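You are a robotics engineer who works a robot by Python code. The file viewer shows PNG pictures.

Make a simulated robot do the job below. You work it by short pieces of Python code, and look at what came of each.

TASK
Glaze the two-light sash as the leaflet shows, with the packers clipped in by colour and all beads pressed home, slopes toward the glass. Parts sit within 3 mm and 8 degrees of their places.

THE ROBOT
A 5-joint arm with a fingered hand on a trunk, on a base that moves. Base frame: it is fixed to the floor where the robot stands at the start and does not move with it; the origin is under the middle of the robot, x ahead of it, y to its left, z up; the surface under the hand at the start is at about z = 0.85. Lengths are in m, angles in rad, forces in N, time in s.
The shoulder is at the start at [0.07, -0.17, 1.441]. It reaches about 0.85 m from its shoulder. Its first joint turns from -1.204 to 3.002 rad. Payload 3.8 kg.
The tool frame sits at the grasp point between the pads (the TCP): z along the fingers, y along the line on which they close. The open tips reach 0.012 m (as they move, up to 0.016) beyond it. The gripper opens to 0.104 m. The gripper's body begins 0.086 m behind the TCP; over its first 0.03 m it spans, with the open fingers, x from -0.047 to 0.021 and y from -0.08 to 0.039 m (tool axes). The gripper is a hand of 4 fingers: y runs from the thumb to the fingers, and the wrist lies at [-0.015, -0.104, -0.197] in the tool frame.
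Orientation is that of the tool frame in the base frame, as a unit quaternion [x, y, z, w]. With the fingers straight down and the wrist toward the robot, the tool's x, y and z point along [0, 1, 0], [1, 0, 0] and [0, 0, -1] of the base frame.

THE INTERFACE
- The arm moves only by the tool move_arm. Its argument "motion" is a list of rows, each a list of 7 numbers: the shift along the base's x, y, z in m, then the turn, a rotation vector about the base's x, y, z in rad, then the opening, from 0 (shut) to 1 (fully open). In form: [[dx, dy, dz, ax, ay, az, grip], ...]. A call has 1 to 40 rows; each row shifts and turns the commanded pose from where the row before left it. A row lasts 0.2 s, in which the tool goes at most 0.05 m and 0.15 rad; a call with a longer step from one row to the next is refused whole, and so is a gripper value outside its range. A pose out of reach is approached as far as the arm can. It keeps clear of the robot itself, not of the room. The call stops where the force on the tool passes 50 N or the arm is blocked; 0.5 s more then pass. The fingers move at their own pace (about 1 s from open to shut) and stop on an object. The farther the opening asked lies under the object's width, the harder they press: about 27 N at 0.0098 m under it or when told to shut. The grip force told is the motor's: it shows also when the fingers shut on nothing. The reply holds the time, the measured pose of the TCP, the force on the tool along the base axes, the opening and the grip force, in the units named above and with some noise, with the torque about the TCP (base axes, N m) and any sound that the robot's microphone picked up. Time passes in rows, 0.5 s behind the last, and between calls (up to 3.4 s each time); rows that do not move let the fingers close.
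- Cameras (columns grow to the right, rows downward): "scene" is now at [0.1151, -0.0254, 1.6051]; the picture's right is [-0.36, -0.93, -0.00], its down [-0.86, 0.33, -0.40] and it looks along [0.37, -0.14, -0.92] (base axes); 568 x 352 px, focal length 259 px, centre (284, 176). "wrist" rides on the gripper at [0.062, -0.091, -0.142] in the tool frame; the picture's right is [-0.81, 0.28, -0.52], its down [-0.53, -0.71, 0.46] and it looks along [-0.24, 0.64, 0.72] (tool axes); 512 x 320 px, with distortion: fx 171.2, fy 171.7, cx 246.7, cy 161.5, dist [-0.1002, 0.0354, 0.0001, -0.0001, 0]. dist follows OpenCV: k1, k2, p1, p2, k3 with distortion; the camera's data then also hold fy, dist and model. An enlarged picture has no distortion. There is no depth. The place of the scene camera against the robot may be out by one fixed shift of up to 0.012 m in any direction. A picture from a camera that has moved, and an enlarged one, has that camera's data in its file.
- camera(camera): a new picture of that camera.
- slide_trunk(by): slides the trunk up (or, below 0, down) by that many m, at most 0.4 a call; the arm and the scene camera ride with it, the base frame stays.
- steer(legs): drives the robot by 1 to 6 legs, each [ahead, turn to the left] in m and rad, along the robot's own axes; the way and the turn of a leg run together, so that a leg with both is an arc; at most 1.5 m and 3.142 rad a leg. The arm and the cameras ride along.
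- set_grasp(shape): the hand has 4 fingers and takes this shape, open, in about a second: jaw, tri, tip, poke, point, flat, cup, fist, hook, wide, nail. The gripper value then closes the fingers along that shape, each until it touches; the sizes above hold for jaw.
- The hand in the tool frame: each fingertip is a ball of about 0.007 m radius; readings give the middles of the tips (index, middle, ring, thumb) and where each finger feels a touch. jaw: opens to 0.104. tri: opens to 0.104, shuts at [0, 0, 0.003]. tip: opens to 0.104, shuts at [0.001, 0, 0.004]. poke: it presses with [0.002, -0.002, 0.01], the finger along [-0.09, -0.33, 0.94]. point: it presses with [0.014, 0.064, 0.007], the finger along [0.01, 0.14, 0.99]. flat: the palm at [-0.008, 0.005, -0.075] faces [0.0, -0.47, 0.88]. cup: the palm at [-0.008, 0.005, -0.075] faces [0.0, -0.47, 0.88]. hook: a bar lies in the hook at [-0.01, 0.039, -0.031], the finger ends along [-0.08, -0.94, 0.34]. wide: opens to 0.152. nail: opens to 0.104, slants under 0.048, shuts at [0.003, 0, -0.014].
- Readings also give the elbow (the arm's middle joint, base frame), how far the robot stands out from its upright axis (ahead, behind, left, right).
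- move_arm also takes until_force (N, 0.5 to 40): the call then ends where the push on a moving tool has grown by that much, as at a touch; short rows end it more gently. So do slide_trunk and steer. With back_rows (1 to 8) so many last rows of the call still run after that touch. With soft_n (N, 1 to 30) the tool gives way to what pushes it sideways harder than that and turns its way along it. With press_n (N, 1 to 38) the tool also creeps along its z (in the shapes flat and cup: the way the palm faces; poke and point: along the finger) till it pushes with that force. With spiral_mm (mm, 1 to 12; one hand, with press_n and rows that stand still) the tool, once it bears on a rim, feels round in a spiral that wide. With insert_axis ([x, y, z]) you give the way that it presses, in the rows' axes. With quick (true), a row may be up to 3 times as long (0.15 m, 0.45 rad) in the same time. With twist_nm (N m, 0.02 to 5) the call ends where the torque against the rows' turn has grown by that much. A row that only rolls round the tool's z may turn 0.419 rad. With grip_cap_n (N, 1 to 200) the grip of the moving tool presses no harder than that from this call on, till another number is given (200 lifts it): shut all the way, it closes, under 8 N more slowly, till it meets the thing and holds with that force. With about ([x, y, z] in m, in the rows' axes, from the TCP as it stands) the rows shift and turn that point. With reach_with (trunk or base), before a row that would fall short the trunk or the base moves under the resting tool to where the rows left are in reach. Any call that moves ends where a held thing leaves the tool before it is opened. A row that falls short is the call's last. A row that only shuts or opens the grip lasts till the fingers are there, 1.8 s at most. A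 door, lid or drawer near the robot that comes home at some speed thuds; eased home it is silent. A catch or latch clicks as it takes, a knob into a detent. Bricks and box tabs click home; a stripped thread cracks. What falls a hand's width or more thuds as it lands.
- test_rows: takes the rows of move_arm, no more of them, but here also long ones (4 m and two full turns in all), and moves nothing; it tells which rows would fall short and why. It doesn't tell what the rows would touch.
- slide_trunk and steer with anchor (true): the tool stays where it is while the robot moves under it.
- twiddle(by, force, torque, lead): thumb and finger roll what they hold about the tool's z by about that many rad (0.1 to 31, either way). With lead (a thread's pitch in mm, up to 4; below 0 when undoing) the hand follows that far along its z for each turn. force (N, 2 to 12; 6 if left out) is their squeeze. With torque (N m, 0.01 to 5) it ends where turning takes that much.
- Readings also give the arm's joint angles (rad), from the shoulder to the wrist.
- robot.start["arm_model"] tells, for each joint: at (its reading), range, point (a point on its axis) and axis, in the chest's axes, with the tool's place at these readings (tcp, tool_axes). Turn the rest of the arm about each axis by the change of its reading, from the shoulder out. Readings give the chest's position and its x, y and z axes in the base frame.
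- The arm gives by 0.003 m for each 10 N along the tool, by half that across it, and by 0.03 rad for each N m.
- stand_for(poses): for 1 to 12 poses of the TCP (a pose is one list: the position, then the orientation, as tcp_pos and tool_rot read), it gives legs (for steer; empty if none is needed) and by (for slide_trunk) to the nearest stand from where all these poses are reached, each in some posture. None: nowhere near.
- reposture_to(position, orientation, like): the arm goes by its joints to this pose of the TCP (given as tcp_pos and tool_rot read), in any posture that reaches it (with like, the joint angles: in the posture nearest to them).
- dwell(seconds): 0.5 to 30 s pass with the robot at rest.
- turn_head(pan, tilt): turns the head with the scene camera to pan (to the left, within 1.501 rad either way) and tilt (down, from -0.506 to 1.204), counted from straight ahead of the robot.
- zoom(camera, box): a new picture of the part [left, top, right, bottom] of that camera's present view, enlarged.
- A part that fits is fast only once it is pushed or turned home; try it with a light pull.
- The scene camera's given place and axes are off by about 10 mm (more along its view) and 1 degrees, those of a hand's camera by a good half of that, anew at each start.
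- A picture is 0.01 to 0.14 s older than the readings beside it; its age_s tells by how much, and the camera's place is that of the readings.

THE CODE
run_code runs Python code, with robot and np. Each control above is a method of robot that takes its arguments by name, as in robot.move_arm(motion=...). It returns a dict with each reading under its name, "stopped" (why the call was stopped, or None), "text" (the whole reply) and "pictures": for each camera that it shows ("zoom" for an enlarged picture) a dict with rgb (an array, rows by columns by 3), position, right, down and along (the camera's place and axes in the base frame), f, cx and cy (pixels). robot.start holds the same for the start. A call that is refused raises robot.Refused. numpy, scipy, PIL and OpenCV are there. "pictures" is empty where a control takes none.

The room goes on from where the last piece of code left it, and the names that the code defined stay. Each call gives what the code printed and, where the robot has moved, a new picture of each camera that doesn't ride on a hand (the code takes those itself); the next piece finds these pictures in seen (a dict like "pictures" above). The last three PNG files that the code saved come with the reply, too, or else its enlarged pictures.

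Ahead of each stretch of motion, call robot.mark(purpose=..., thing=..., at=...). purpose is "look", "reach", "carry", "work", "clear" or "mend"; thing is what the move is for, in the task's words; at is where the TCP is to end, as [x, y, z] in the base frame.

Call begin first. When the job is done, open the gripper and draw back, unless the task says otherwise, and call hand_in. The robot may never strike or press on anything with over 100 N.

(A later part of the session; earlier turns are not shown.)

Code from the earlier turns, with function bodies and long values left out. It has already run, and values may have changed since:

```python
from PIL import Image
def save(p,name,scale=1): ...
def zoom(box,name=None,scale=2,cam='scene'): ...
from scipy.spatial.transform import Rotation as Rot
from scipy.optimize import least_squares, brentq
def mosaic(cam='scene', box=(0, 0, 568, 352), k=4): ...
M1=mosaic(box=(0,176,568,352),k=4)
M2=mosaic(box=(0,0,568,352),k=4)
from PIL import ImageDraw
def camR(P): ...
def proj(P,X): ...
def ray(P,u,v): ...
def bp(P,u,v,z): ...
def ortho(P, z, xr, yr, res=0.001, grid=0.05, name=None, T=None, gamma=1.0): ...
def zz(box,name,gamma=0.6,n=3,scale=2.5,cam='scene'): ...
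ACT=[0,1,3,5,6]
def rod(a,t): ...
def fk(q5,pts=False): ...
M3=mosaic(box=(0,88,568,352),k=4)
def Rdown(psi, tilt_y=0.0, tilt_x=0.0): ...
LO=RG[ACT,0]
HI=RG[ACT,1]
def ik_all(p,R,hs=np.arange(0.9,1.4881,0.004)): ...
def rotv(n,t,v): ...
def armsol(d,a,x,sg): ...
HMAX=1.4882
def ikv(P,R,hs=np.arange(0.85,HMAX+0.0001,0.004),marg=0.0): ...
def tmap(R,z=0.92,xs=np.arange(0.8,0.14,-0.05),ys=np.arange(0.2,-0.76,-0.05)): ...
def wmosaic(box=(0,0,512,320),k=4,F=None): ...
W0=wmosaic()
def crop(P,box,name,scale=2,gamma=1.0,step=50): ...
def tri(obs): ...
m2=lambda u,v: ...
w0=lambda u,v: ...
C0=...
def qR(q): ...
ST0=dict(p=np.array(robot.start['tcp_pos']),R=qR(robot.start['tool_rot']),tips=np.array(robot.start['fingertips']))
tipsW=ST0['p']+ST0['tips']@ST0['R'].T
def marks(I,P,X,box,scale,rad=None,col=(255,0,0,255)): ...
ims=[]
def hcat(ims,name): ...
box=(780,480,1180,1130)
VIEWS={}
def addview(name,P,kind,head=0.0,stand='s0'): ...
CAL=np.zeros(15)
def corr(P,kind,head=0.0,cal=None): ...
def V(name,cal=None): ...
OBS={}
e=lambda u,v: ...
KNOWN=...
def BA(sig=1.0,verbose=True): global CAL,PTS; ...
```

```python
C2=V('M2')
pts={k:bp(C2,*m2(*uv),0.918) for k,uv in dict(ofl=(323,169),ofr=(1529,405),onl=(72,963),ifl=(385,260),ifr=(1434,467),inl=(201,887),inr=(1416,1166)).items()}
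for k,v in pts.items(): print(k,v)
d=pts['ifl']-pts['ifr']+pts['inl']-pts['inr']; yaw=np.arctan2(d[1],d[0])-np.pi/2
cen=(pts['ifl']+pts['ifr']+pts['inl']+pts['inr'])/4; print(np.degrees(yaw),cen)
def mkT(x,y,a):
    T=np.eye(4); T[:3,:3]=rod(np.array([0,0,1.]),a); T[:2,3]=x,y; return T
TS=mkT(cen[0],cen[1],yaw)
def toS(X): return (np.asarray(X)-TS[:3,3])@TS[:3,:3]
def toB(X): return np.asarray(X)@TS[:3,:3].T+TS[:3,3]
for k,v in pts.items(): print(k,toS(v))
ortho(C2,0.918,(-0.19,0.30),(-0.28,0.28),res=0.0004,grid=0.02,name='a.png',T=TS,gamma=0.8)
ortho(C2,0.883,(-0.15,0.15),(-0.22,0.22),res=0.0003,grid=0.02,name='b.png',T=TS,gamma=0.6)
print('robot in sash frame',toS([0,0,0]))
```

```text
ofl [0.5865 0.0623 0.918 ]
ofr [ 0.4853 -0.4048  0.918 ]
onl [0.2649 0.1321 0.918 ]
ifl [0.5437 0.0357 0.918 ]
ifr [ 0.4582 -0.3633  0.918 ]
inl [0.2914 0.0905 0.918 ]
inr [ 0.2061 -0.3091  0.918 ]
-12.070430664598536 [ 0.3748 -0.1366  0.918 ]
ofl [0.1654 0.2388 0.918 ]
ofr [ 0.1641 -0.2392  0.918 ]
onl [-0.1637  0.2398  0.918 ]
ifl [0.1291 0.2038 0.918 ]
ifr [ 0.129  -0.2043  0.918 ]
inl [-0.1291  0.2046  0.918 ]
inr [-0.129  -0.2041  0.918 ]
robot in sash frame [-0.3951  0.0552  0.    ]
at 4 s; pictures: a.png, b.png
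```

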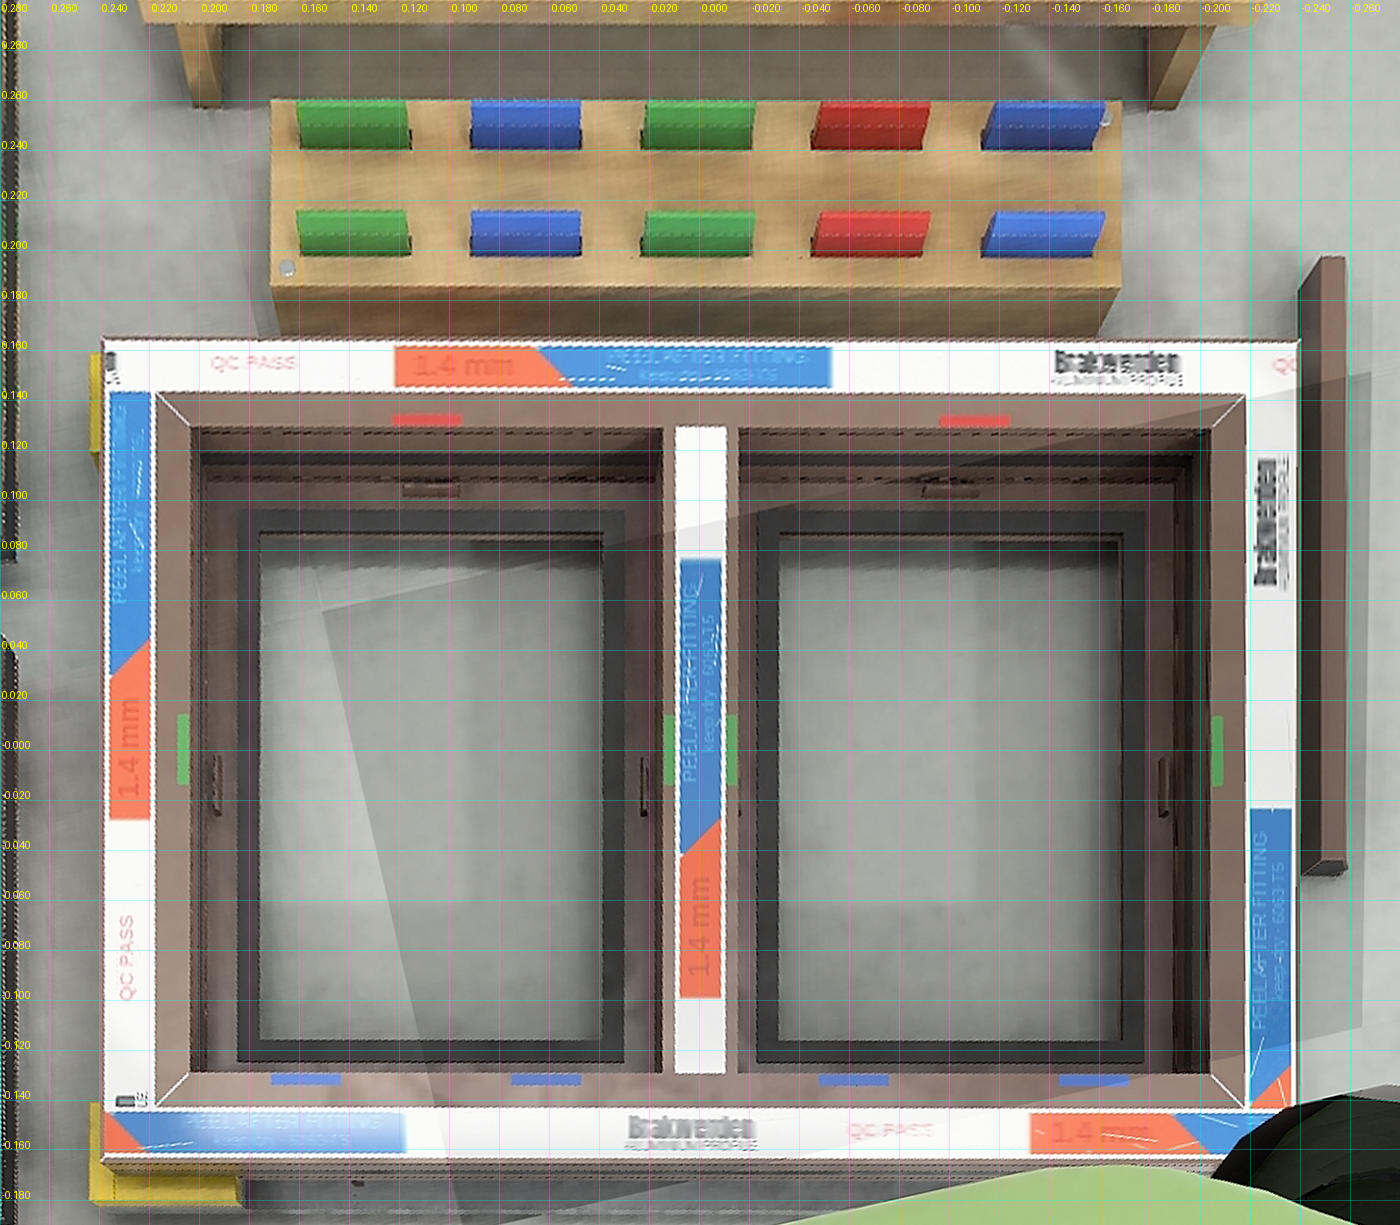

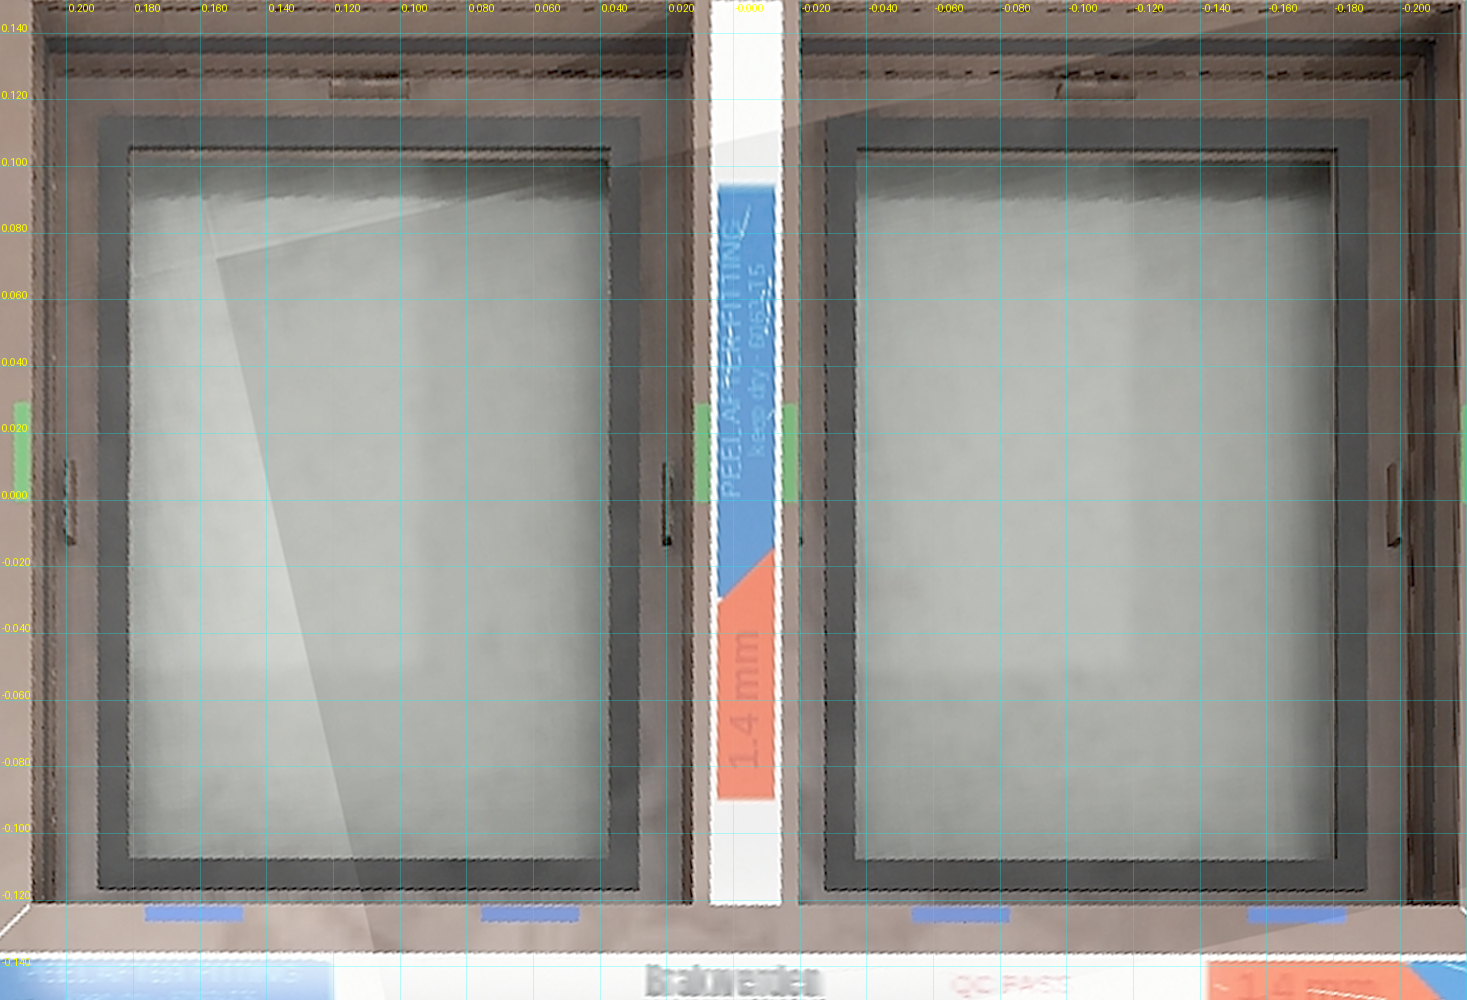

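```python
def tr(rows):
    r=robot.test_rows(motion=rows); print(r['text'][:600]); return r
r=tr([[0.01,0,0,0,0,0,1]]*20); print(r.keys())
r=tr([[0,0.01,0,0,0,0,1]]*25)
r=tr([[0,0,0.01,0,0,0,1]]*20)
r=tr([[0,0,-0.01,0,0,0,1]]*30)
r=tr([[0,0,0,0,0,0.05,1]]*30)
r=robot.stand_for(poses=[[0.56,-0.32,0.93]+list(Rot.from_matrix(Rdown(np.radians(78))).as_quat())]); print(r)
```

```text
would fall short: row 1, 2, 3, 4, 5, 6, 7, 8, 9, 10, 11, 12, 13, 14, 15, 16, 17, 18, 19, 20 (row 1: the arm can't take that pose from this posture; short by 0.008 m and 0.0 rad; no clear posture reaches the last pose from here; it does with the base 0.2 m ahead and 0.0 to the left; with reach_with the robot looks for a place from which the rows are in reach)
fingertips at the last pose, as now bent (base frame): [[0.606, -0.481, 0.978], [0.607, -0.498, 0.977], [0.607, -0.515, 0.981], [0.489, -0.487, 0.979]]
dict_keys(['stopped', 'text', 'would fall short', 'fingertips at the last pose, as now bent (base frame)', 'pictures'])
would fall short: row 4, 6, 8, 10, 12, 14, 15, 17, 18, 19, 20, 21, 22, 23, 24, 25 (row 4: the arm can't take that pose from this posture; short by 0.01 m and 0.0 rad; no clear posture reaches the last pose from here; it does with the tool turned by [-0.192, 0.192, 0.0] rad about the base axes; with reach_with the robot looks for a place from which the rows are in reach)
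fingertips at the last pose, as now bent (base frame): [[0.406, -0.231, 0.978], [0.407, -0.248, 0.977], [0.407, -0.265, 0.981], [0.289, -0.237, 0.979]]
would fall short: row 1, 2, 3, 4, 5, 6, 7, 8, 9, 10, 11, 12, 13, 14, 15, 16, 17, 18, 19, 20 (row 1: the arm can't take that pose from this posture; short by 0.01 m and 0.0 rad; no clear posture reaches the last pose from here; with reach_with the robot looks for a place from which the rows are in reach)
fingertips at the last pose, as now bent (base frame): [[0.406, -0.481, 1.178], [0.407, -0.498, 1.177], [0.407, -0.515, 1.181], [0.289, -0.487, 1.179]]
would fall short: row 1, 2, 3, 4, 5, 6, 7, 8, 9, 10, 11, 12, 13, 14, 15, 16, 17, 18, 19, 20, 21, 22, 23, 24, 25, 26, 27, 28, 29, 30 (row 1: the arm can't take that pose from this posture; short by 0.009 m and 0.0 rad; the last pose is in reach with the trunk moved by -0.3 m; with reach_with the robot looks for a place from which the rows are in reach)
fingertips at the last pose, as now bent (base frame): [[0.406, -0.481, 0.678], [0.407, -0.498, 0.677], [0.407, -0.515, 0.681], [0.289, -0.487, 0.679]]
would fall short: row 4, 10, 12, 14, 16, 18, 20, 22, 24, 26, 28, 30 (row 4: the arm can't take that pose from this posture; short by 0.002 m and 0.052 rad; no clear posture reaches the last pose from here; it does with the tool turned by [-0.401, -0.349, 0.0] rad about the base axes; with reach_with the robot looks for a place from which the rows are in reach)
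fingertips at the last pose, as now bent (base frame): [[0.346, -0.428, 0.978], [0.363, -0.429, 0.977], [0.38, -0.43, 0.981], [0.344, -0.546, 0.979]]
{'stopped': None, 'text': 'legs: [[0.0, -1.107], [0.1677, 0.0], [0.0, 1.368]]\nby: -0.2', 'legs': [[0.0, -1.107], [0.1677, 0.0], [0.0, 1.368]], 'by': -0.2, 'pictures': {}}
at 4 s; pictures: scene
```

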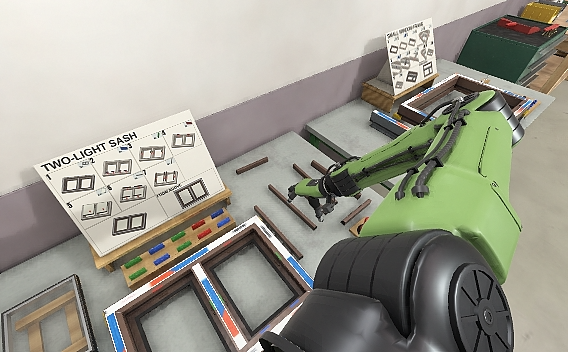

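```python
robot.mark(purpose='look',thing='room for the base at the bench',at=[0.3486,-0.4871,0.981])
r=robot.turn_head(pan=1.0,tilt=1.15)
M4=mosaic(box=(0,0,568,352),k=3); addview('M4',M4,'s')
crop(M4,(0,0,1704,1056),'a.png',1.0,0.8,100)
```

```text
at 6 s; pictures: scene, a.png
```

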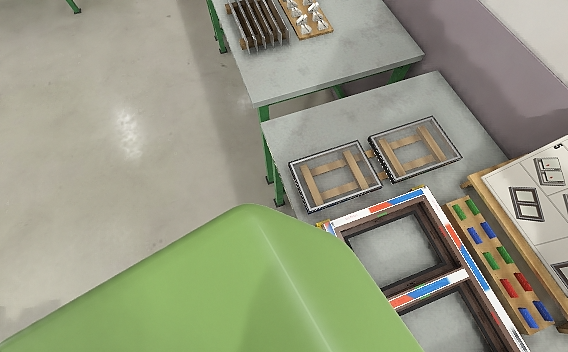

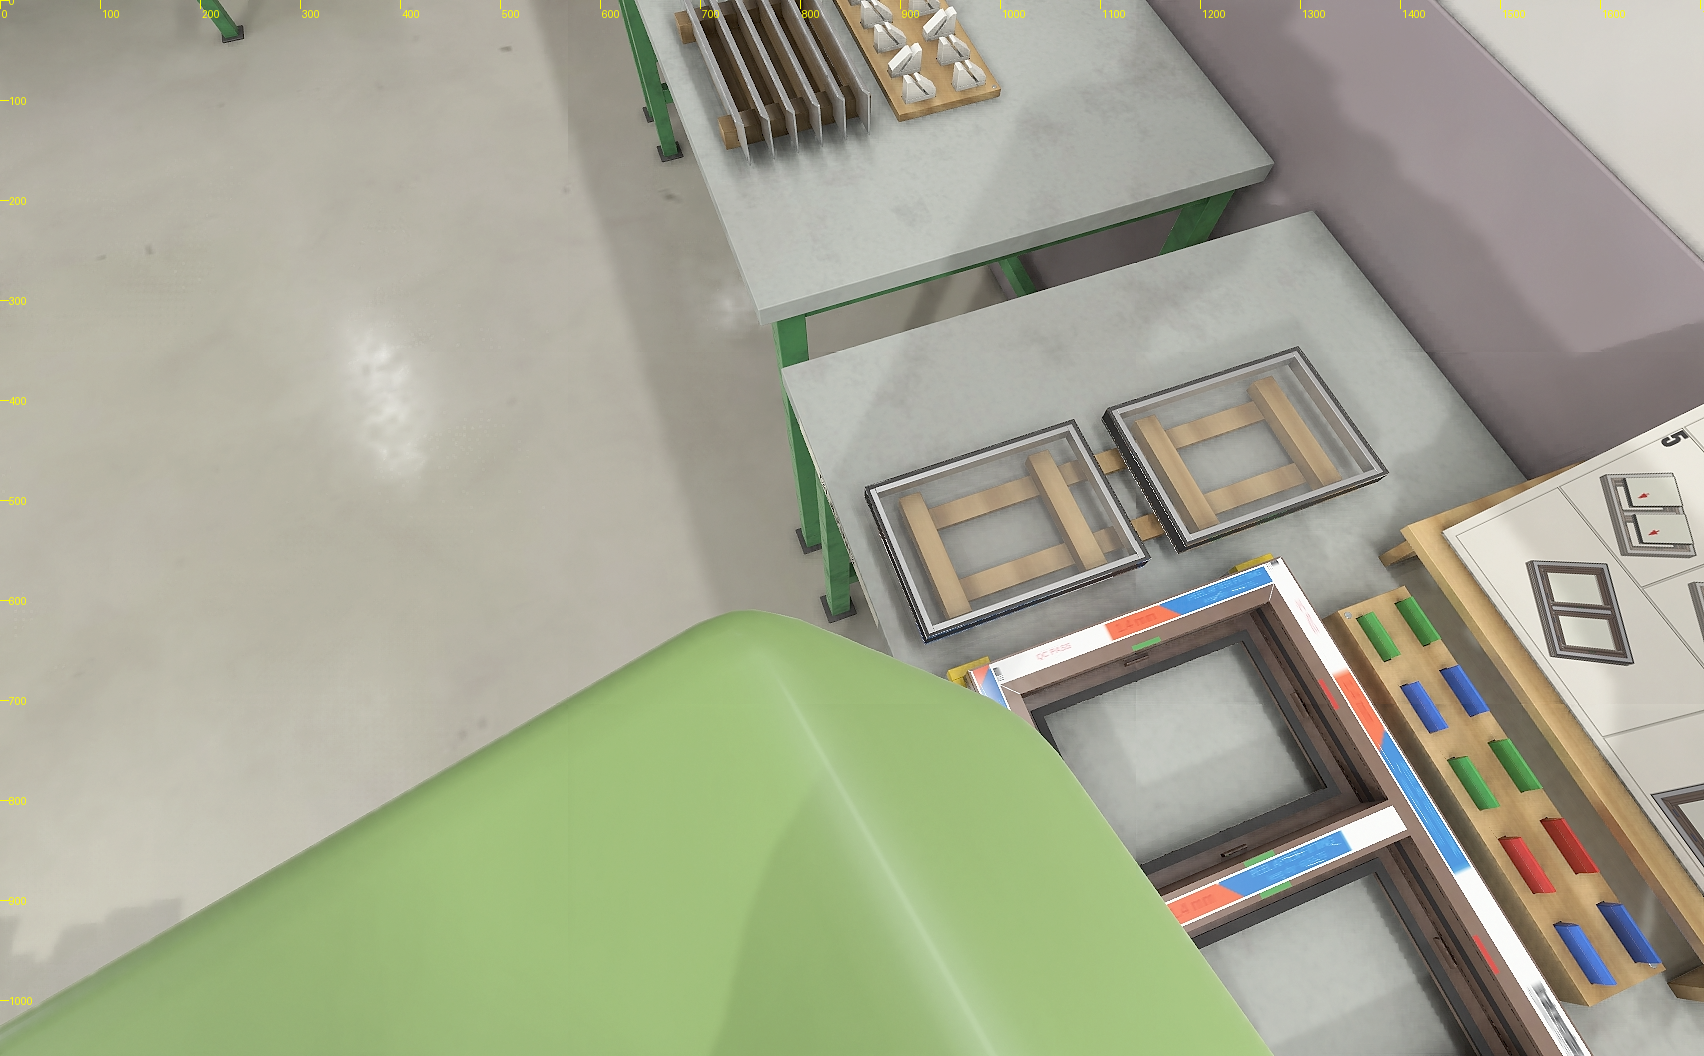

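```python
C4=V('M4')
print('leg',toS(bp(C4,838,607,0.0)),'corner',toS(bp(C4,782,371,0.85)),toS(bp(C4,1313,211,0.85)), 'far right',toS(bp(C2,*e(1709,387),0.85)))
robot.mark(purpose='reach',thing='blue packer',at=[0.56,-0.32,0.93])
r=robot.set_grasp(shape='tip'); print(r['text'])
r=robot.turn_head(pan=-0.55,tilt=0.85)
LAST=r
Wt=wmosaic(box=(150,100,406,300),k=2.2); crop(Wt,(0,0,2000,2000),'a.png',1.6,0.8,50)
Zs=zz([300,170,440,257],'b.png',gamma=0.8,n=1,scale=2)
```

```text
leg [-0.1707  0.6195  0.    ] corner [-0.2133  0.6554  0.85  ] [0.5201 0.6567 0.85  ] far right [ 0.5197 -0.6973  0.85  ]
time_s: 7.3
tcp_pos: [0.3486, -0.4871, 0.981]
tool_rot: [0.707, 0.707, 0.0, 0.0]
contact_force: [0.2, -0.2, 0.5]
torque: [-0.02, 0.01, 0.01]
gripper_width: 0.098
finger_force: 0.0
shape: tip
fingertips: [[-0.0005, 0.0581, 0.0027], [-0.0088, -0.003, -0.0449], [-0.0254, -0.0072, -0.0487], [0.0006, -0.0591, 0.0021]]
joint angles: [-0.925, 1.511, 0.0, 1.698, 0.0, -0.129, 1.511]
elbow: [0.0739, -0.5083, 1.4026]
trunk travel left (down, up): [-0.894, 0.046]
robot x, y, heading: [0.0005, -0.0013, 0.003]
stands out: [0.415, 0.272, 0.309, 0.575]
chest position: [0.0011, -0.001, 1.4422]
chest axes: [[1.0, 0.0, 0.0], [0.0, 1.0, 0.0003], [0.0, -0.0003, 1.0]]
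head pan, tilt: [0.998, 1.15]
at 10 s; pictures: scene, a.png, b.png
```

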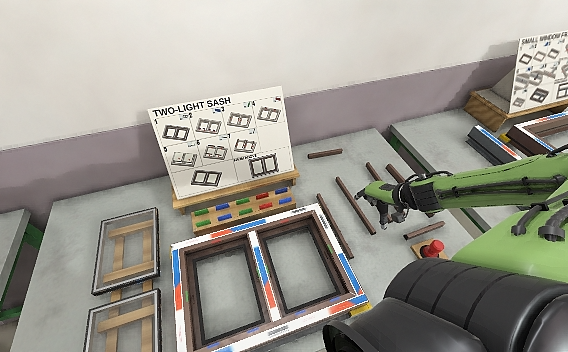

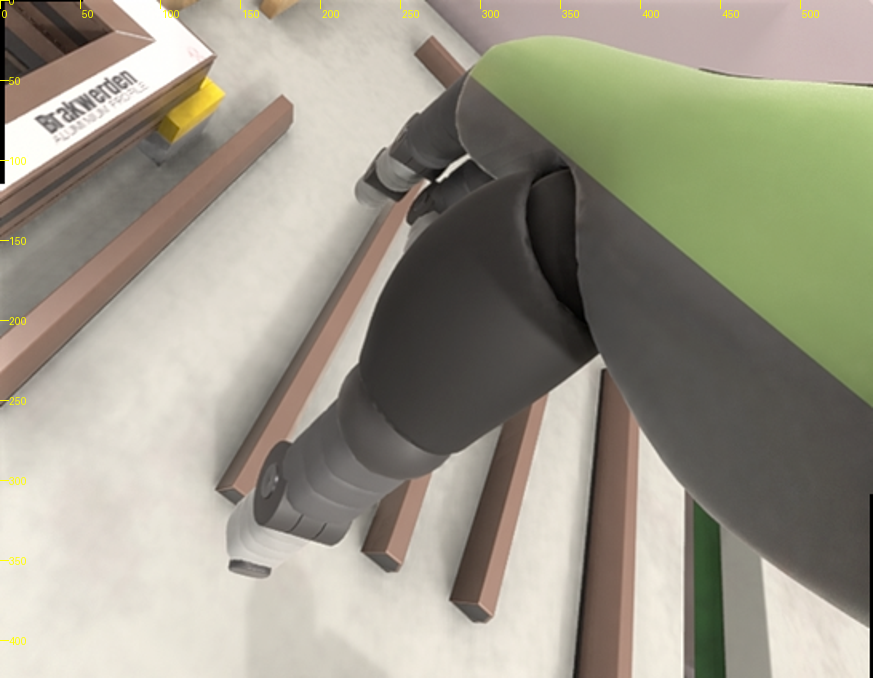

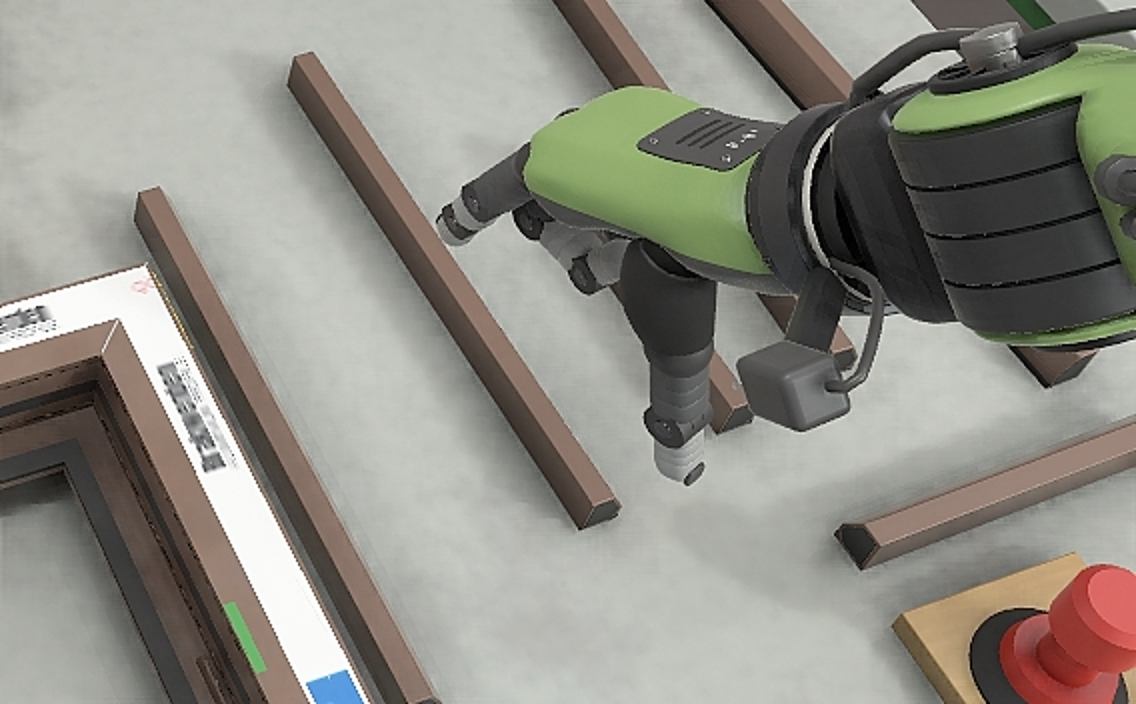

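```python
def Rz(a): return rod(np.array([0,0,1.]),a)
rad=np.radians
# lean>0: the hand's body leans toward tool -x (index side to the wall)
def Rs(psi,lean=0.,pitch=0.): return Rdown(rad(psi),rad(lean),rad(pitch))
print('check lean',-Rs(90,20)[:,2])
def solve_at(stand,P,R,marg=0.05,hmin=1.1):
    x,y,a=stand; Q=Rz(a); P=np.atleast_2d(P)
    return ikv((P-[x,y,0])@Q,Q.T@R,hs=np.arange(hmin,HMAX-0.04,0.01),marg=marg)
def scan(P,R,x=-0.41,ys=np.arange(0.4,-0.51,-0.05),hd=np.arange(-20,121,10)):
    print('     '+' '.join('%3.0f'%(100*y) for y in ys))
    for a in hd:
        Q=Rz(rad(a)); PP=(np.array(P)-np.array([[x,y,0] for y in ys]))@Q
        s=ikv(PP,Q.T@R,hs=np.arange(1.05,HMAX,0.01),marg=0.05)
        row=[('%3.0f'%(100*max(h for h,q in k)) if k else '  .') for k in s]
        if any(c!='  .' for c in row): print('%4d '%a+' '.join(row))
print('pick far y=0 lean+'); scan([0.26,0,0.91],Rs(90,20))
print('pick far y=0 lean-'); scan([0.26,0,0.91],Rs(90,-15))
print('blue y=0'); scan([-0.122,0,0.90],Rs(90,20))
print('green y=0 lean+'); scan([0,0,0.90],Rs(0,20))
print('green y=0 lean-'); scan([0,0,0.90],Rs(0,-15))
print('red y=0 lean-'); scan([0.122,0,0.90],Rs(90,-15))
```

```text
check lean [ 0.342  -0.      0.9397]
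pick far y=0 lean+
      40  35  30  25  20  15  10   5   0  -5 -10 -15 -20 -25 -30 -35 -40 -45 -50
  50   .   .   .   .   . 115 116 115 112   .   .   .   .   .   .   .   .   .   .
  60   .   .   .   .   . 118 122 122 122 120 116 110   .   .   .   .   .   .   .
  70   .   .   .   .   .   . 123 125 126 126 124 121 117 110   .   .   .   .   .
  80   .   .   .   .   .   .   . 125 127 128 128 127 124 121 115   .   .   .   .
  90   .   .   .   .   .   .   .   .   . 128 129 129 128 125 122 116   .   .   .
 100   .   .   .   .   .   .   .   .   .   .   .   .   . 126 124 119   .   .   .
pick far y=0 lean-
      40  35  30  25  20  15  10   5   0  -5 -10 -15 -20 -25 -30 -35 -40 -45 -50
  30   . 116 120 121 120 118 114 106   .   .   .   .   .   .   .   .   .   .   .
  40   . 123 127 129 129 128 126 123 119 114   .   .   .   .   .   .   .   .   .
  50   . 124 130 133 134 134 134 132 129 126 122 116 109   .   .   .   .   .   .
  60   .   . 130 135 138 139 139 138 136 134 131 127 123 118 112   .   .   .   .
  70   .   .   .   . 139 142 143 143 142 140 137 134 131 127 123 118 113 105   .
  80   .   .   .   .   .   . 145 146 146 145 143 141 138 134 130 127 122 118 112
  90   .   .   .   .   .   .   .   . 148   . 148 146 144 140 137 133 129 125 120
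 100   .   .   .   .   .   . 133   .   .   .   .   .   . 146 142 139 135 130 126
 110   .   .   .   .   .   .   .   . 135 142 146   .   . 148 146 143 139 135 130
 120   .   .   .   .   .   .   .   .   .   . 132 140 144   .   .   . 141 137 132
blue y=0
      40  35  30  25  20  15  10   5   0  -5 -10 -15 -20 -25 -30 -35 -40 -45 -50
 -10   .   . 120   .   .   .   .   .   .   .   .   .   .   .   .   .   .   .   .
   0   .   .   . 127 120   .   .   .   .   .   .   .   .   .   .   .   .   .   .
  10   .   .   .   .   . 124 112   .   .   .   .   .   .   .   .   .   .   .   .
  20   .   .   .   .   .   . 127   .   .   .   .   .   .   .   .   .   .   .   .
  30   .   .   .   .   .   .   . 128   .   .   .   .   .   .   .   .   .   .   .
  60   .   .   .   .   .   .   .   .   .   . 130   .   .   .   .   .   .   .   .
  70   .   .   .   .   .   .   .   .   .   .   . 132 127   . 114   .   .   .   .
  80   .   .   .   .   .   .   .   .   .   .   .   . 134 130 125 120 114   .   .
  90   .   .   .   .   .   .   .   .   .   .   .   . 140 137 134 130 125 121 116
 100   .   .   .   .   .   .   .   .   .   .   .   . 147 144 141 138 134 130 126
 110   .   .   .   .   .   .   .   .   .   .   .   .   .   .   . 146 142 138 134
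 120   .   .   .   .   .   .   .   .   .   .   .   .   .   .   .   .   . 147 142
green y=0 lean+
      40  35  30  25  20  15  10   5   0  -5 -10 -15 -20 -25 -30 -35 -40 -45 -50
 -10 119 117 114 106   .   .   .   .   .   .   .   .   .   .   .   .   .   .   .
   0 129 128 125 122 116   .   .   .   .   .   .   .   .   .   .   .   .   .   .
  10 136 136 134 131 126   .   .   . 125 144   .   .   .   .   .   .   .   .   .
  20 143 143 142 139 135 129   .   .   .   .   .   .   .   .   .   .   .   .   .
  30   .   .   .   . 147 143 135   .   .   .   .   .   .   .   .   .   .   .   .
  60 146   .   .   .   .   .   .   .   .   .   .   .   .   .   .   .   .   .   .
  80   .   .   .   .   .   .   .   .   .   .   .   .   .   . 125   .   .   .   .
  90   .   .   .   .   .   .   .   .   .   .   .   .   . 130 131 131 129 124   .
 100   .   .   .   .   .   .   .   .   .   .   .   .   .   . 135 137 137 136 134
 110   .   .   .   .   .   .   .   .   .   .   .   .   .   .   . 140 142 144 144
 120   .   .   .   .   .   .   .   .   .   .   .   .   .   .   .   . 146   .   .
green y=0 lean-
      40  35  30  25  20  15  10   5   0  -5 -10 -15 -20 -25 -30 -35 -40 -45 -50
 -10 125   . 139   .   .   .   .   .   .   .   .   .   .   .   .   .   .   .   .
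   0 129 128 144 127   .   .   .   .   .   .   .   .   .   .   .   .   .   .   .
  10 134 131 142 134   .   .   .   .   .   .   .   .   .   .   .   .   .   .   .
  20   .   .   . 134 129   .   .   .   .   .   .   .   .   .   .   .   .   .   .
  80   .   .   .   .   .   .   .   .   . 135 134   .   .   .   .   .   .   .   .
  90   .   .   .   .   .   .   .   .   . 139 140 140 139   .   .   .   .   .   .
 100   .   .   .   .   .   .   .   .   .   . 145 147 148 148 146 144 139   .   .
 110   .   .   .   .   .   .   .   .   .   .   .   .   .   .   .   .   .   . 145
red y=0 lean-
      40  35  30  25  20  15  10   5   0  -5 -10 -15 -20 -25 -30 -35 -40 -45 -50
  10 120 120 119 116 109   .   .   .   .   .   .   .   .   .   .   .   .   .   .
  20 128 129 129 128 126 122 116   .   .   .   .   .   .   .   .   .   .   .   .
  30 133 134 135 135 133 131 128 123 116   .   .   .   .   .   .   .   .   .   .
  40 135 138 139 140 139 137 135 132 128 122 115   .   .   .   .   .   .   .   .
  50 136 140 142 143 143 143 141 139 135 131 126 121 115   .   .   .   .   .   .
  60   . 141 144 146 147 147 146 145 142 139 134 130 125 121 116   .   .   .   .
  70   .   .   .   .   .   .   .   .   . 146 142 138 133 129 125 122 118   .   .
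  80   .   .   .   .   .   .   .   .   .   .   . 146 142 137 132 129 126 123 120
  90   .   .   .   .   .   .   .   .   .   .   .   .   . 146 141 136 132 129 126
 100   .   .   .   .   .   .   .   .   .   .   .   .   .   .   . 144 139 135 131
 110   .   .   .   .   .   .   .   .   .   .   .   .   .   .   .   . 148 141 137
 120   .   .   .   .   .   .   .   .   .   .   .   .   .   .   .   .   .   . 143
at 10 s; pictures: none, as the robot has not moved
```

```python
LEGS=np.array([[-0.171,0.62],[-0.171,-0.66],[-0.171,0.80],[-0.171,-0.84]])
def base_clear(x,y,a):
    l=(LEGS-[x,y])@Rz(a)[:2,:2]
    d=np.hypot(np.maximum(np.abs(l[:,0])-0.29,0),np.maximum(np.abs(l[:,1])-0.309,0))
    return d.min()-0.035
def rail(P,R,x,a,ys=np.arange(0.1,-0.56,-0.03),hmin=1.1):
    Q=Rz(rad(a)); PP=(np.array(P)-np.array([[x,y,0] for y in ys]))@Q
    s=ikv(PP,Q.T@R,hs=np.arange(hmin,HMAX,0.01),marg=0.05)
    return ' '.join([('%3.0f'%(100*max(h for h,q in k)) if k else '  .') if base_clear(x,y,rad(a))>0.01 else '  x' for k,y in zip(s,ys)])
TG={'pkB far+':([0.26,-0.14,0.91],Rs(90,20)),'pkB2 far+':([0.26,0.07,0.91],Rs(90,20)),'pkB far-':([0.26,-0.14,0.91],Rs(90,-15)),
'blueR+':([-0.122,-0.1575,0.9],Rs(90,20)),'blueL+':([-0.122,0.1575,0.9],Rs(90,20)),'blueR -90':([-0.122,-0.1575,0.9],Rs(-90,-15)),
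'grR 0-':([0,-0.197,0.9],Rs(0,-15)),'grR 180+':([0,-0.197,0.9],Rs(180,20)),'grM 0+':([0,-0.022,0.9],Rs(0,20)),'grM 180-':([0,-0.022,0.9],Rs(180,-15)),'redR-':([0.122,-0.11,0.9],Rs(90,-15))}
for x,a in ((-0.42,85),(-0.45,80),(-0.47,70),(-0.52,80)):
    print('x',x,'a',a,' '+' '.join('%3.0f'%(100*y) for y in np.arange(0.1,-0.56,-0.03)))
    for k,(P,R) in TG.items(): print('%-12s '%k,rail(P,R,x,a))
```

```text
x -0.42 a 85   10   7   4   1  -2  -5  -8 -11 -14 -17 -20 -23 -26 -29 -32 -35 -38 -41 -44 -47 -50 -53 -56
pkB far+        .   .   .   .   .   .   .   .   . 126 127 127 127 126   x   x   x   x   x   x   x   x   x
pkB2 far+       .   . 126 127 127 127 126 126 124 122 120 117 112   .   x   x   x   x   x   x   x   x   x
pkB far-        . 128   .   .   .   . 145 146 146 146 146 145 144 143   x   x   x   x   x   x   x   x   x
blueR+          .   .   .   .   .   .   .   .   .   .   .   .   .   .   x   x   x   x   x   x   x   x   x
blueL+          .   .   .   . 139 137 135 133 131 128 125 123 120 116   x   x   x   x   x   x   x   x   x
blueR -90       .   .   .   .   .   .   .   .   .   .   .   .   .   .   x   x   x   x   x   x   x   x   x
grR 0-          .   .   .   .   .   .   .   .   .   .   . 138 139 139   x   x   x   x   x   x   x   x   x
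grR 180+        .   .   .   .   .   .   .   .   .   .   .   .   .   .   x   x   x   x   x   x   x   x   x
grM 0+          .   .   .   .   .   .   .   .   .   .   .   . 130 130   x   x   x   x   x   x   x   x   x
grM 180-        .   .   .   .   .   .   .   .   .   .   .   .   .   .   x   x   x   x   x   x   x   x   x
redR-           .   .   .   .   .   .   .   .   .   .   .   .   . 148   x   x   x   x   x   x   x   x   x
x -0.45 a 80   10   7   4   1  -2  -5  -8 -11 -14 -17 -20 -23 -26 -29 -32 -35 -38 -41 -44 -47 -50 -53 -56
pkB far+        .   .   .   .   .   .   .   .   .   . 118 119 119   x   x   x   x   x   x   x   x   x   x
pkB2 far+       .   .   . 118 119 119 118 116 113   .   .   .   .   x   x   x   x   x   x   x   x   x   x
pkB far-        .   .   .   .   . 140 141 142 142 142 141 140 139   x   x   x   x   x   x   x   x   x   x
blueR+          .   .   .   .   .   .   .   .   .   .   .   .   .   x   x   x   x   x   x   x   x   x   x
blueL+          .   .   .   . 137 136 133 131 128 126 123 119 115   x   x   x   x   x   x   x   x   x   x
blueR -90       .   .   .   .   .   .   .   .   .   .   .   .   .   x   x   x   x   x   x   x   x   x   x
grR 0-          .   .   .   .   .   .   .   .   .   . 140 140 140   x   x   x   x   x   x   x   x   x   x
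grR 180+        .   .   .   .   .   .   .   .   .   .   .   .   .   x   x   x   x   x   x   x   x   x   x
grM 0+          .   .   .   .   .   .   .   .   .   .   . 130 132   x   x   x   x   x   x   x   x   x   x
grM 180-        .   .   .   .   .   .   .   .   .   .   .   .   .   x   x   x   x   x   x   x   x   x   x
redR-           .   .   .   .   .   .   .   .   .   .   . 147 145   x   x   x   x   x   x   x   x   x   x
x -0.47 a 70   10   7   4   1  -2  -5  -8 -11 -14 -17 -20 -23 -26 -29 -32 -35 -38 -41 -44 -47 -50 -53 -56
pkB far+        .   .   .   .   .   .   .   .   .   .   .   .   .   .   .   .   .   .   .   x   x   x   x
pkB2 far+       .   .   .   .   .   .   .   .   .   .   .   .   .   .   .   .   .   .   .   x   x   x   x
pkB far-        .   .   . 134 135 136 136 136 136 135 134 133 132 130 128 126 123 121 118   x   x   x   x
blueR+          .   .   .   .   .   .   .   .   .   .   .   .   . 136 133 131 128 125 122   x   x   x   x
blueL+          .   .   . 135 132 130 127 124 120 115   .   .   .   .   .   .   .   .   .   x   x   x   x
blueR -90       .   .   .   .   .   .   .   .   .   .   .   .   .   .   .   .   .   .   .   x   x   x   x
grR 0-          .   .   .   .   .   .   .   .   . 139 139 138 137 134   .   .   .   .   .   x   x   x   x
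grR 180+        .   .   .   .   .   .   .   .   .   .   .   .   .   .   .   .   .   .   .   x   x   x   x
grM 0+          .   .   .   .   .   .   .   .   .   . 131 131 130 128 125 119   .   .   .   x   x   x   x
grM 180-        .   .   .   .   .   .   .   .   .   .   .   . 128 124 119 111   .   .   .   x   x   x   x
redR-         146 147 147 148 148 147 147 146 144 143 141 139 137 134 132 130 127 125 123   x   x   x   x
x -0.52 a 80   10   7   4   1  -2  -5  -8 -11 -14 -17 -20 -23 -26 -29 -32 -35 -38 -41 -44 -47 -50 -53 -56
pkB far+        .   .   .   .   .   .   .   .   .   .   .   .   .   .   .   .   .   .   .   .   .   .   .
pkB2 far+       .   .   .   .   .   .   .   .   .   .   .   .   .   .   .   .   .   .   .   .   .   .   .
pkB far-        .   .   .   . 116   .   . 130 132 132 132 132 131 130 128 126 124 122 119 116 111   .   .
blueR+          .   .   .   .   .   .   .   .   .   .   .   .   . 141 140 138 136 134 132 130 127 124 120
blueL+          .   .   . 141 139 137 135 133 131 128 125 122 118 113   .   .   .   .   .   .   .   .   .
blueR -90       .   .   .   .   .   .   .   .   .   .   .   .   .   .   .   .   .   .   .   .   .   .   .
grR 0-          .   .   .   .   .   .   .   .   . 146 147 148 147 147 146 145 143 140 137 133   .   .   .
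grR 180+        .   .   .   .   .   .   .   .   .   .   .   .   .   .   .   .   .   .   .   .   .   .   .
grM 0+          .   .   .   .   .   .   .   .   .   .   . 135 138 139 139 138 137 134 131 127 120   .   .
grM 180-        .   .   .   .   .   .   .   .   .   .   .   .   .   . 127 124 120 114   .   .   .   .   .
redR-           .   .   . 146 147 147 148 147 147 146 145 143 142 140 138 135 133 131 129 126 124 121 119
at 10 s; pictures: none, as the robot has not moved
```

```python
def qmargin(q):
    m=np.minimum(q-LO,HI-q); return min(m[0],m[1],m[3],m[4],m[2],(q[2]-0.45))
def sens(P,R,stand,h):
    # how fast the needed trunk height changes with x,y
    s=solve_at(stand,np.array([P+np.array(d) for d in ([.01,0,0],[-.01,0,0],[0,.01,0],[0,-.01,0])]),R,marg=0,hmin=1.0)
    if not all(s): return 9
    return max(min(abs(a-h) for a,q in k) for k in s)/0.01
def search(targets,xs=np.arange(-0.42,-0.58,-0.02),ys=np.arange(0.3,-0.6,-0.025),hd=np.arange(-10,96,5),hlim=(1.17,1.43),top=6,clear=0.02):
    res=[]
    for a in hd:
        Q=Rz(rad(a)); G=np.array([[x,y,0] for x in xs for y in ys if base_clear(x,y,rad(a))>clear])
        if not len(G): continue
        alive=np.arange(len(G)); sc=np.full(len(G),9.); H=[[] for _ in G]
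        for P,R in targets:
            if not len(alive): break
            s=ikv((np.array(P)-G[alive])@Q,Q.T@R,hs=np.arange(hlim[0],hlim[1]+1e-6,0.02),marg=0.03); keep=[]
            for i,k in zip(alive,s):
                k=[u for u in k if u[1][1]>0.35]
                if k:
                    h,q=max(k,key=lambda u:qmargin(u[1])); sc[i]=min(sc[i],qmargin(q)); H[i].append(h); keep.append(i)
            alive=np.array(keep,int)
        res+=[(sc[i],G[i,0],G[i,1],a,H[i]) for i in alive]
    res.sort(key=lambda r:-r[0]); print(len(res),'stands')
    for r in res[:top]: print('  m %.2f x %.2f y %.3f a %d'%r[:4],np.round(r[4],2))
    return res
pk=lambda x,y,l:([x+0.0025*np.sign(l),y,0.908],Rs(90,l))
bl=lambda y:([-0.1215,y,0.898],Rs(90,20))
print('left blues'); rs=search([pk(.216,.069,20),pk(.26,.069,20),bl(.1575),bl(.0615)])
print('right blues'); rs=search([pk(.216,-.14,20),pk(.26,-.14,20),bl(-.1575),bl(-.0615)])
print('far+ -0.06'); rs=search([pk(.26,-.14,20),bl(-.0615)])
print('near+ -0.16'); rs=search([pk(.216,-.14,20),bl(-.1575)])
print('reds'); rs=search([pk(.216,-.07,-18),pk(.26,-.07,-18),([.1215,.1095,.898],Rs(90,-18)),([.1215,-.1095,.898],Rs(90,-18))])
gr=lambda y,l:([0,y,0.898],Rs(0,l))
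print('gLL'); rs=search([pk(.216,.139,20),gr(.1965,20)],top=3)
print('gLR'); rs=search([pk(.26,.139,-18),gr(.0225,-18)],top=3)
print('gRL'); rs=search([pk(.216,0,20),gr(-.0225,20)],top=3)
print('gRR'); rs=search([pk(.26,0,-18),gr(-.1965,-18)],top=3)
```

```text
left blues
31 stands
  m 0.17 x -0.42 y -0.200 a 85 [1.27 1.19 1.25 1.33]
  m 0.16 x -0.42 y -0.175 a 80 [1.26 1.18 1.23 1.32]
  m 0.15 x -0.42 y -0.150 a 75 [1.24 1.17 1.21 1.3 ]
  m 0.13 x -0.42 y -0.175 a 85 [1.28 1.21 1.27 1.35]
  m 0.12 x -0.42 y -0.150 a 80 [1.27 1.21 1.25 1.34]
  m 0.11 x -0.42 y -0.200 a 90 [1.29 1.21 1.3  1.37]
right blues
0 stands
far+ -0.06
27 stands
  m 0.15 x -0.42 y -0.250 a 70 [1.21 1.29]
  m 0.12 x -0.42 y -0.275 a 70 [1.2  1.26]
  m 0.12 x -0.42 y -0.225 a 65 [1.19 1.27]
  m 0.11 x -0.44 y -0.250 a 75 [1.19 1.33]
  m 0.11 x -0.42 y -0.250 a 75 [1.24 1.32]
  m 0.10 x -0.44 y -0.225 a 70 [1.18 1.32]
near+ -0.16
17 stands
  m 0.11 x -0.44 y -0.325 a 70 [1.2  1.32]
  m 0.11 x -0.42 y -0.325 a 65 [1.19 1.27]
  m 0.11 x -0.44 y -0.300 a 65 [1.18 1.31]
  m 0.10 x -0.42 y -0.300 a 65 [1.21 1.29]
  m 0.10 x -0.42 y -0.275 a 60 [1.18 1.29]
  m 0.08 x -0.46 y -0.325 a 75 [1.21 1.35]
reds
470 stands
  m 0.29 x -0.54 y -0.200 a 65 [1.26 1.2  1.17 1.35]
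  m 0.29 x -0.54 y -0.100 a 70 [1.34 1.27 1.3  1.42]
  m 0.29 x -0.56 y -0.175 a 65 [1.25 1.17 1.18 1.35]
  m 0.29 x -0.52 y -0.200 a 65 [1.28 1.23 1.18 1.36]
  m 0.28 x -0.54 y -0.175 a 65 [1.27 1.21 1.2  1.36]
  m 0.28 x -0.56 y -0.150 a 65 [1.26 1.19 1.21 1.36]
gLL
110 stands
  m 0.29 x -0.46 y -0.125 a 80 [1.17 1.31]
  m 0.29 x -0.42 y -0.225 a 90 [1.21 1.28]
  m 0.29 x -0.44 y -0.175 a 85 [1.2  1.29]
gLR
293 stands
  m 0.34 x -0.50 y 0.125 a 50 [1.19 1.37]
  m 0.34 x -0.52 y 0.150 a 50 [1.17 1.4 ]
  m 0.33 x -0.52 y 0.075 a 55 [1.18 1.38]
gRL
24 stands
  m 0.26 x -0.44 y -0.300 a 90 [1.24 1.34]
  m 0.26 x -0.42 y -0.325 a 95 [1.27 1.34]
  m 0.24 x -0.46 y -0.275 a 85 [1.2  1.34]
gRR
170 stands
  m 0.34 x -0.50 y -0.100 a 55 [1.18 1.38]
  m 0.34 x -0.52 y -0.075 a 55 [1.17 1.41]
  m 0.33 x -0.50 y -0.175 a 60 [1.17 1.37]
at 10 s; pictures: none, as the robot has not moved
```

```python
ST={}
def upd(r):
    if 'tcp_pos' in r:
        ST.update(r); ST['p']=np.array(r['tcp_pos']); ST['R']=qR(r['tool_rot']); ST['q']=np.array(r['joint angles'])[ACT]
        ST['cp']=np.array(r['chest position']); ST['cR']=np.array(r['chest axes']).T; ST['th']=np.arctan2(ST['cR'][1,0],ST['cR'][0,0])
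    return r
upd(LAST); GRIP=1.0
def qfit(p,R,q0):
    # chest-frame pose -> nearest joints
    def res(q):
        pp,RR=fk(q); return np.r_[pp-p,0.3*Rot.from_matrix(RR@R.T).as_rotvec()]
    s=least_squares(res,q0); return s.x,s.fun
def jrows(qs,g0=None,g1=None,step=0.04,astep=0.12,ease=True):
    """rows along a joint path through the list qs"""
    qs=np.array(qs); T=np.linspace(0,len(qs)-1,60*(len(qs)-1)+1)
    if len(qs)>2:
        from scipy.interpolate import PchipInterpolator
        Q=PchipInterpolator(np.arange(len(qs)),qs)(T)
    else: Q=qs[0]+np.outer(T,qs[1]-qs[0])
    F=[fk(q) for q in Q]
    d=[max(np.linalg.norm(b[0]-a[0])/step,Rot.from_matrix(b[1]@a[1].T).magnitude()/astep) for a,b in zip(F,F[1:])]
    s=np.r_[0,np.cumsum(d)]; n=max(1,int(np.ceil(s[-1])))
    w=np.ones(n)
    if ease and n>=2: w=np.r_[0.5,np.ones(n-1),0.5]
    u=np.r_[0,np.cumsum(w)]/w.sum()*s[-1]
    QQ=np.array([np.interp(u,s,Q[:,k]) for k in range(5)]).T
    F=[fk(q) for q in QQ]; C=ST['cR']; rows=[]
    g0=GRIP if g0 is None else g0; g1=g0 if g1 is None else g1
    for i,(a,b) in enumerate(zip(F,F[1:])):
        rows.append([float(v) for v in np.r_[C@(b[0]-a[0]),C@Rot.from_matrix(b[1]@a[1].T).as_rotvec(),g1]])
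    return rows,QQ
def best(stand,P,R,hmin=1.1):
    k=[u for u in solve_at(stand,P,R,marg=0.02,hmin=hmin)[0] if u[1][1]>0.3]
    return max(k,key=lambda u:qmargin(u[1])) if k else None
stand=(-0.42,-0.185,rad(83))
q0,f=qfit(ST['cR'].T@(ST['p']-ST['cp']),ST['cR'].T@ST['R'],ST['q']); print(q0,ST['q'],f)
for nm,(P,R) in dict(near=pk(.216,.069,20),far=pk(.26,.069,20),b1=bl(.1575),b2=bl(.0615)).items():
    h,q=best(stand,P,R); print(nm,round(h,3),q)
    rows,_=jrows([ST['q'],q]); print(len(rows),robot.test_rows(motion=rows)['text'][:200])
```

```text
[-0.9247  1.5081  1.6992 -0.1287  1.5081] [-0.925  1.511  1.698 -0.127  1.511] [-0.0003 -0.      0.0004 -0.     -0.0001 -0.    ]
near 1.268 [-0.9113  1.6114  0.9539  0.9688  1.7282]
6 every row is in reach
fingertips at the last pose, as now bent (base frame): [[0.388, -0.595, 1.08], [0.33, -0.627, 1.122], [0.328, -0.646, 1.125], [0.271, -0.61, 1.08]]
far 1.194 [-0.8841  1.6852  0.7047  1.2202  1.8068]
8 every row is in reach
fingertips at the last pose, as now bent (base frame): [[0.393, -0.639, 1.153], [0.335, -0.671, 1.195], [0.334, -0.69, 1.198], [0.276, -0.653, 1.153]]
b1 1.248 [-0.8361  1.8112  2.2507 -0.3174  1.9414]
8 every row is in reach
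fingertips at the last pose, as now bent (base frame): [[0.434, -0.247, 1.089], [0.376, -0.279, 1.131], [0.375, -0.298, 1.134], [0.317, -0.261, 1.089]]
b2 1.329 [-0.9984  1.3767  2.2093 -0.2798  1.478 ]
7 every row is in reach
fingertips at the last pose, as now bent (base frame): [[0.339, -0.259, 1.008], [0.281, -0.291, 1.05], [0.279, -0.309, 1.053], [0.221, -0.273, 1.008]]
at 13 s; pictures: scene
```

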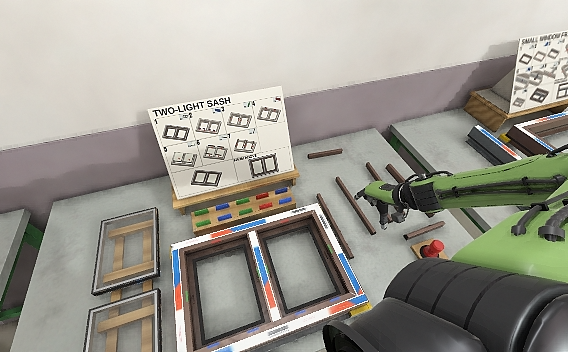

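```python
YAW=yaw
def stand_now():
    c=toS([ST['cp'][0],ST['cp'][1],0]); return (c[0],c[1],ST['th']-np.arctan2(TS[1,0],TS[0,0]))
def arc(s,leg):
    x,y,a=s; d,t=leg
    if abs(t)<1e-6: return (x+d*np.cos(a),y+d*np.sin(a),a)
    return (x+d*(np.sin(a+t)-np.sin(a))/t,y-d*(np.cos(a+t)-np.cos(a))/t,a+t)
def brief(r):
    upd(r); s=stand_now()
    snd=[(k,v) for k,v in r.items() if k not in ('text','pictures','time_s','tcp_pos','tool_rot','contact_force','torque','gripper_width','finger_force','shape','fingertips','joint angles','elbow','trunk travel left (down, up)','robot x, y, heading','stands out','chest position','chest axes','head pan, tilt') and v is not None]
    print('t %.1f S'%r['time_s'],toS(ST['p']),'F',r['contact_force'],'w %.4f ff %.1f'%(r['gripper_width'],r['finger_force']),'h %.4f'%ST['cp'][2],snd if snd else '')
    return r
s=stand_now(); print(s)
legs=[[-0.02,rad(90)-s[2]],[-0.226,rad(-7)]]
print(arc(arc(s,legs[0]),legs[1]))
robot.mark(purpose='reach',thing='blue packer',at=[float(v) for v in toB([0.216,0.069,0.96])])
r=brief(robot.steer(legs=[[float(a),float(b)] for a,b in legs])); print(r['text']); print(stand_now())
```

```text
(np.float64(-0.39383420879273284), np.float64(0.05440857505867081), np.float64(0.2106687572309318))
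(np.float64(-0.4192521864186766), np.float64(-0.1854090275833159), np.float64(1.4486232791552935))
t 18.8 S [0.1034 0.1117 0.9792] F [-0.4, 0.1, -1.1] w 0.0979 ff 0.0 h 1.4421 
time_s: 18.8
tcp_pos: [0.4993, -0.0489, 0.9792]
tool_rot: [0.16, 0.987, -0.002, 0.0]
contact_force: [-0.4, 0.1, -1.1]
torque: [-0.03, 0.01, 0.02]
gripper_width: 0.0979
finger_force: 0.0
shape: tip
fingertips: [[-0.0005, 0.0581, 0.0027], [-0.0089, -0.0034, -0.0457], [-0.0248, -0.0068, -0.0544], [0.0002, -0.0606, 0.0023]]
joint angles: [-0.925, 1.511, 0.0, 1.698, 0.0, -0.127, 1.513]
elbow: [0.4329, -0.3178, 1.4064]
trunk travel left (down, up): [-0.894, 0.046]
robot x, y, heading: [-0.0723, -0.2267, 1.251]
stands out: [0.416, 0.272, 0.309, 0.575]
chest position: [-0.0715, -0.2251, 1.4421]
chest axes: [[0.3154, 0.949, -0.0009], [-0.949, 0.3154, 0.0003], [0.0005, 0.0008, 1.0]]
head pan, tilt: [-0.552, 0.85]
(np.float64(-0.4179666871065328), np.float64(-0.179918532827792), np.float64(1.4605999328888384))
at 19 s; pictures: scene
```

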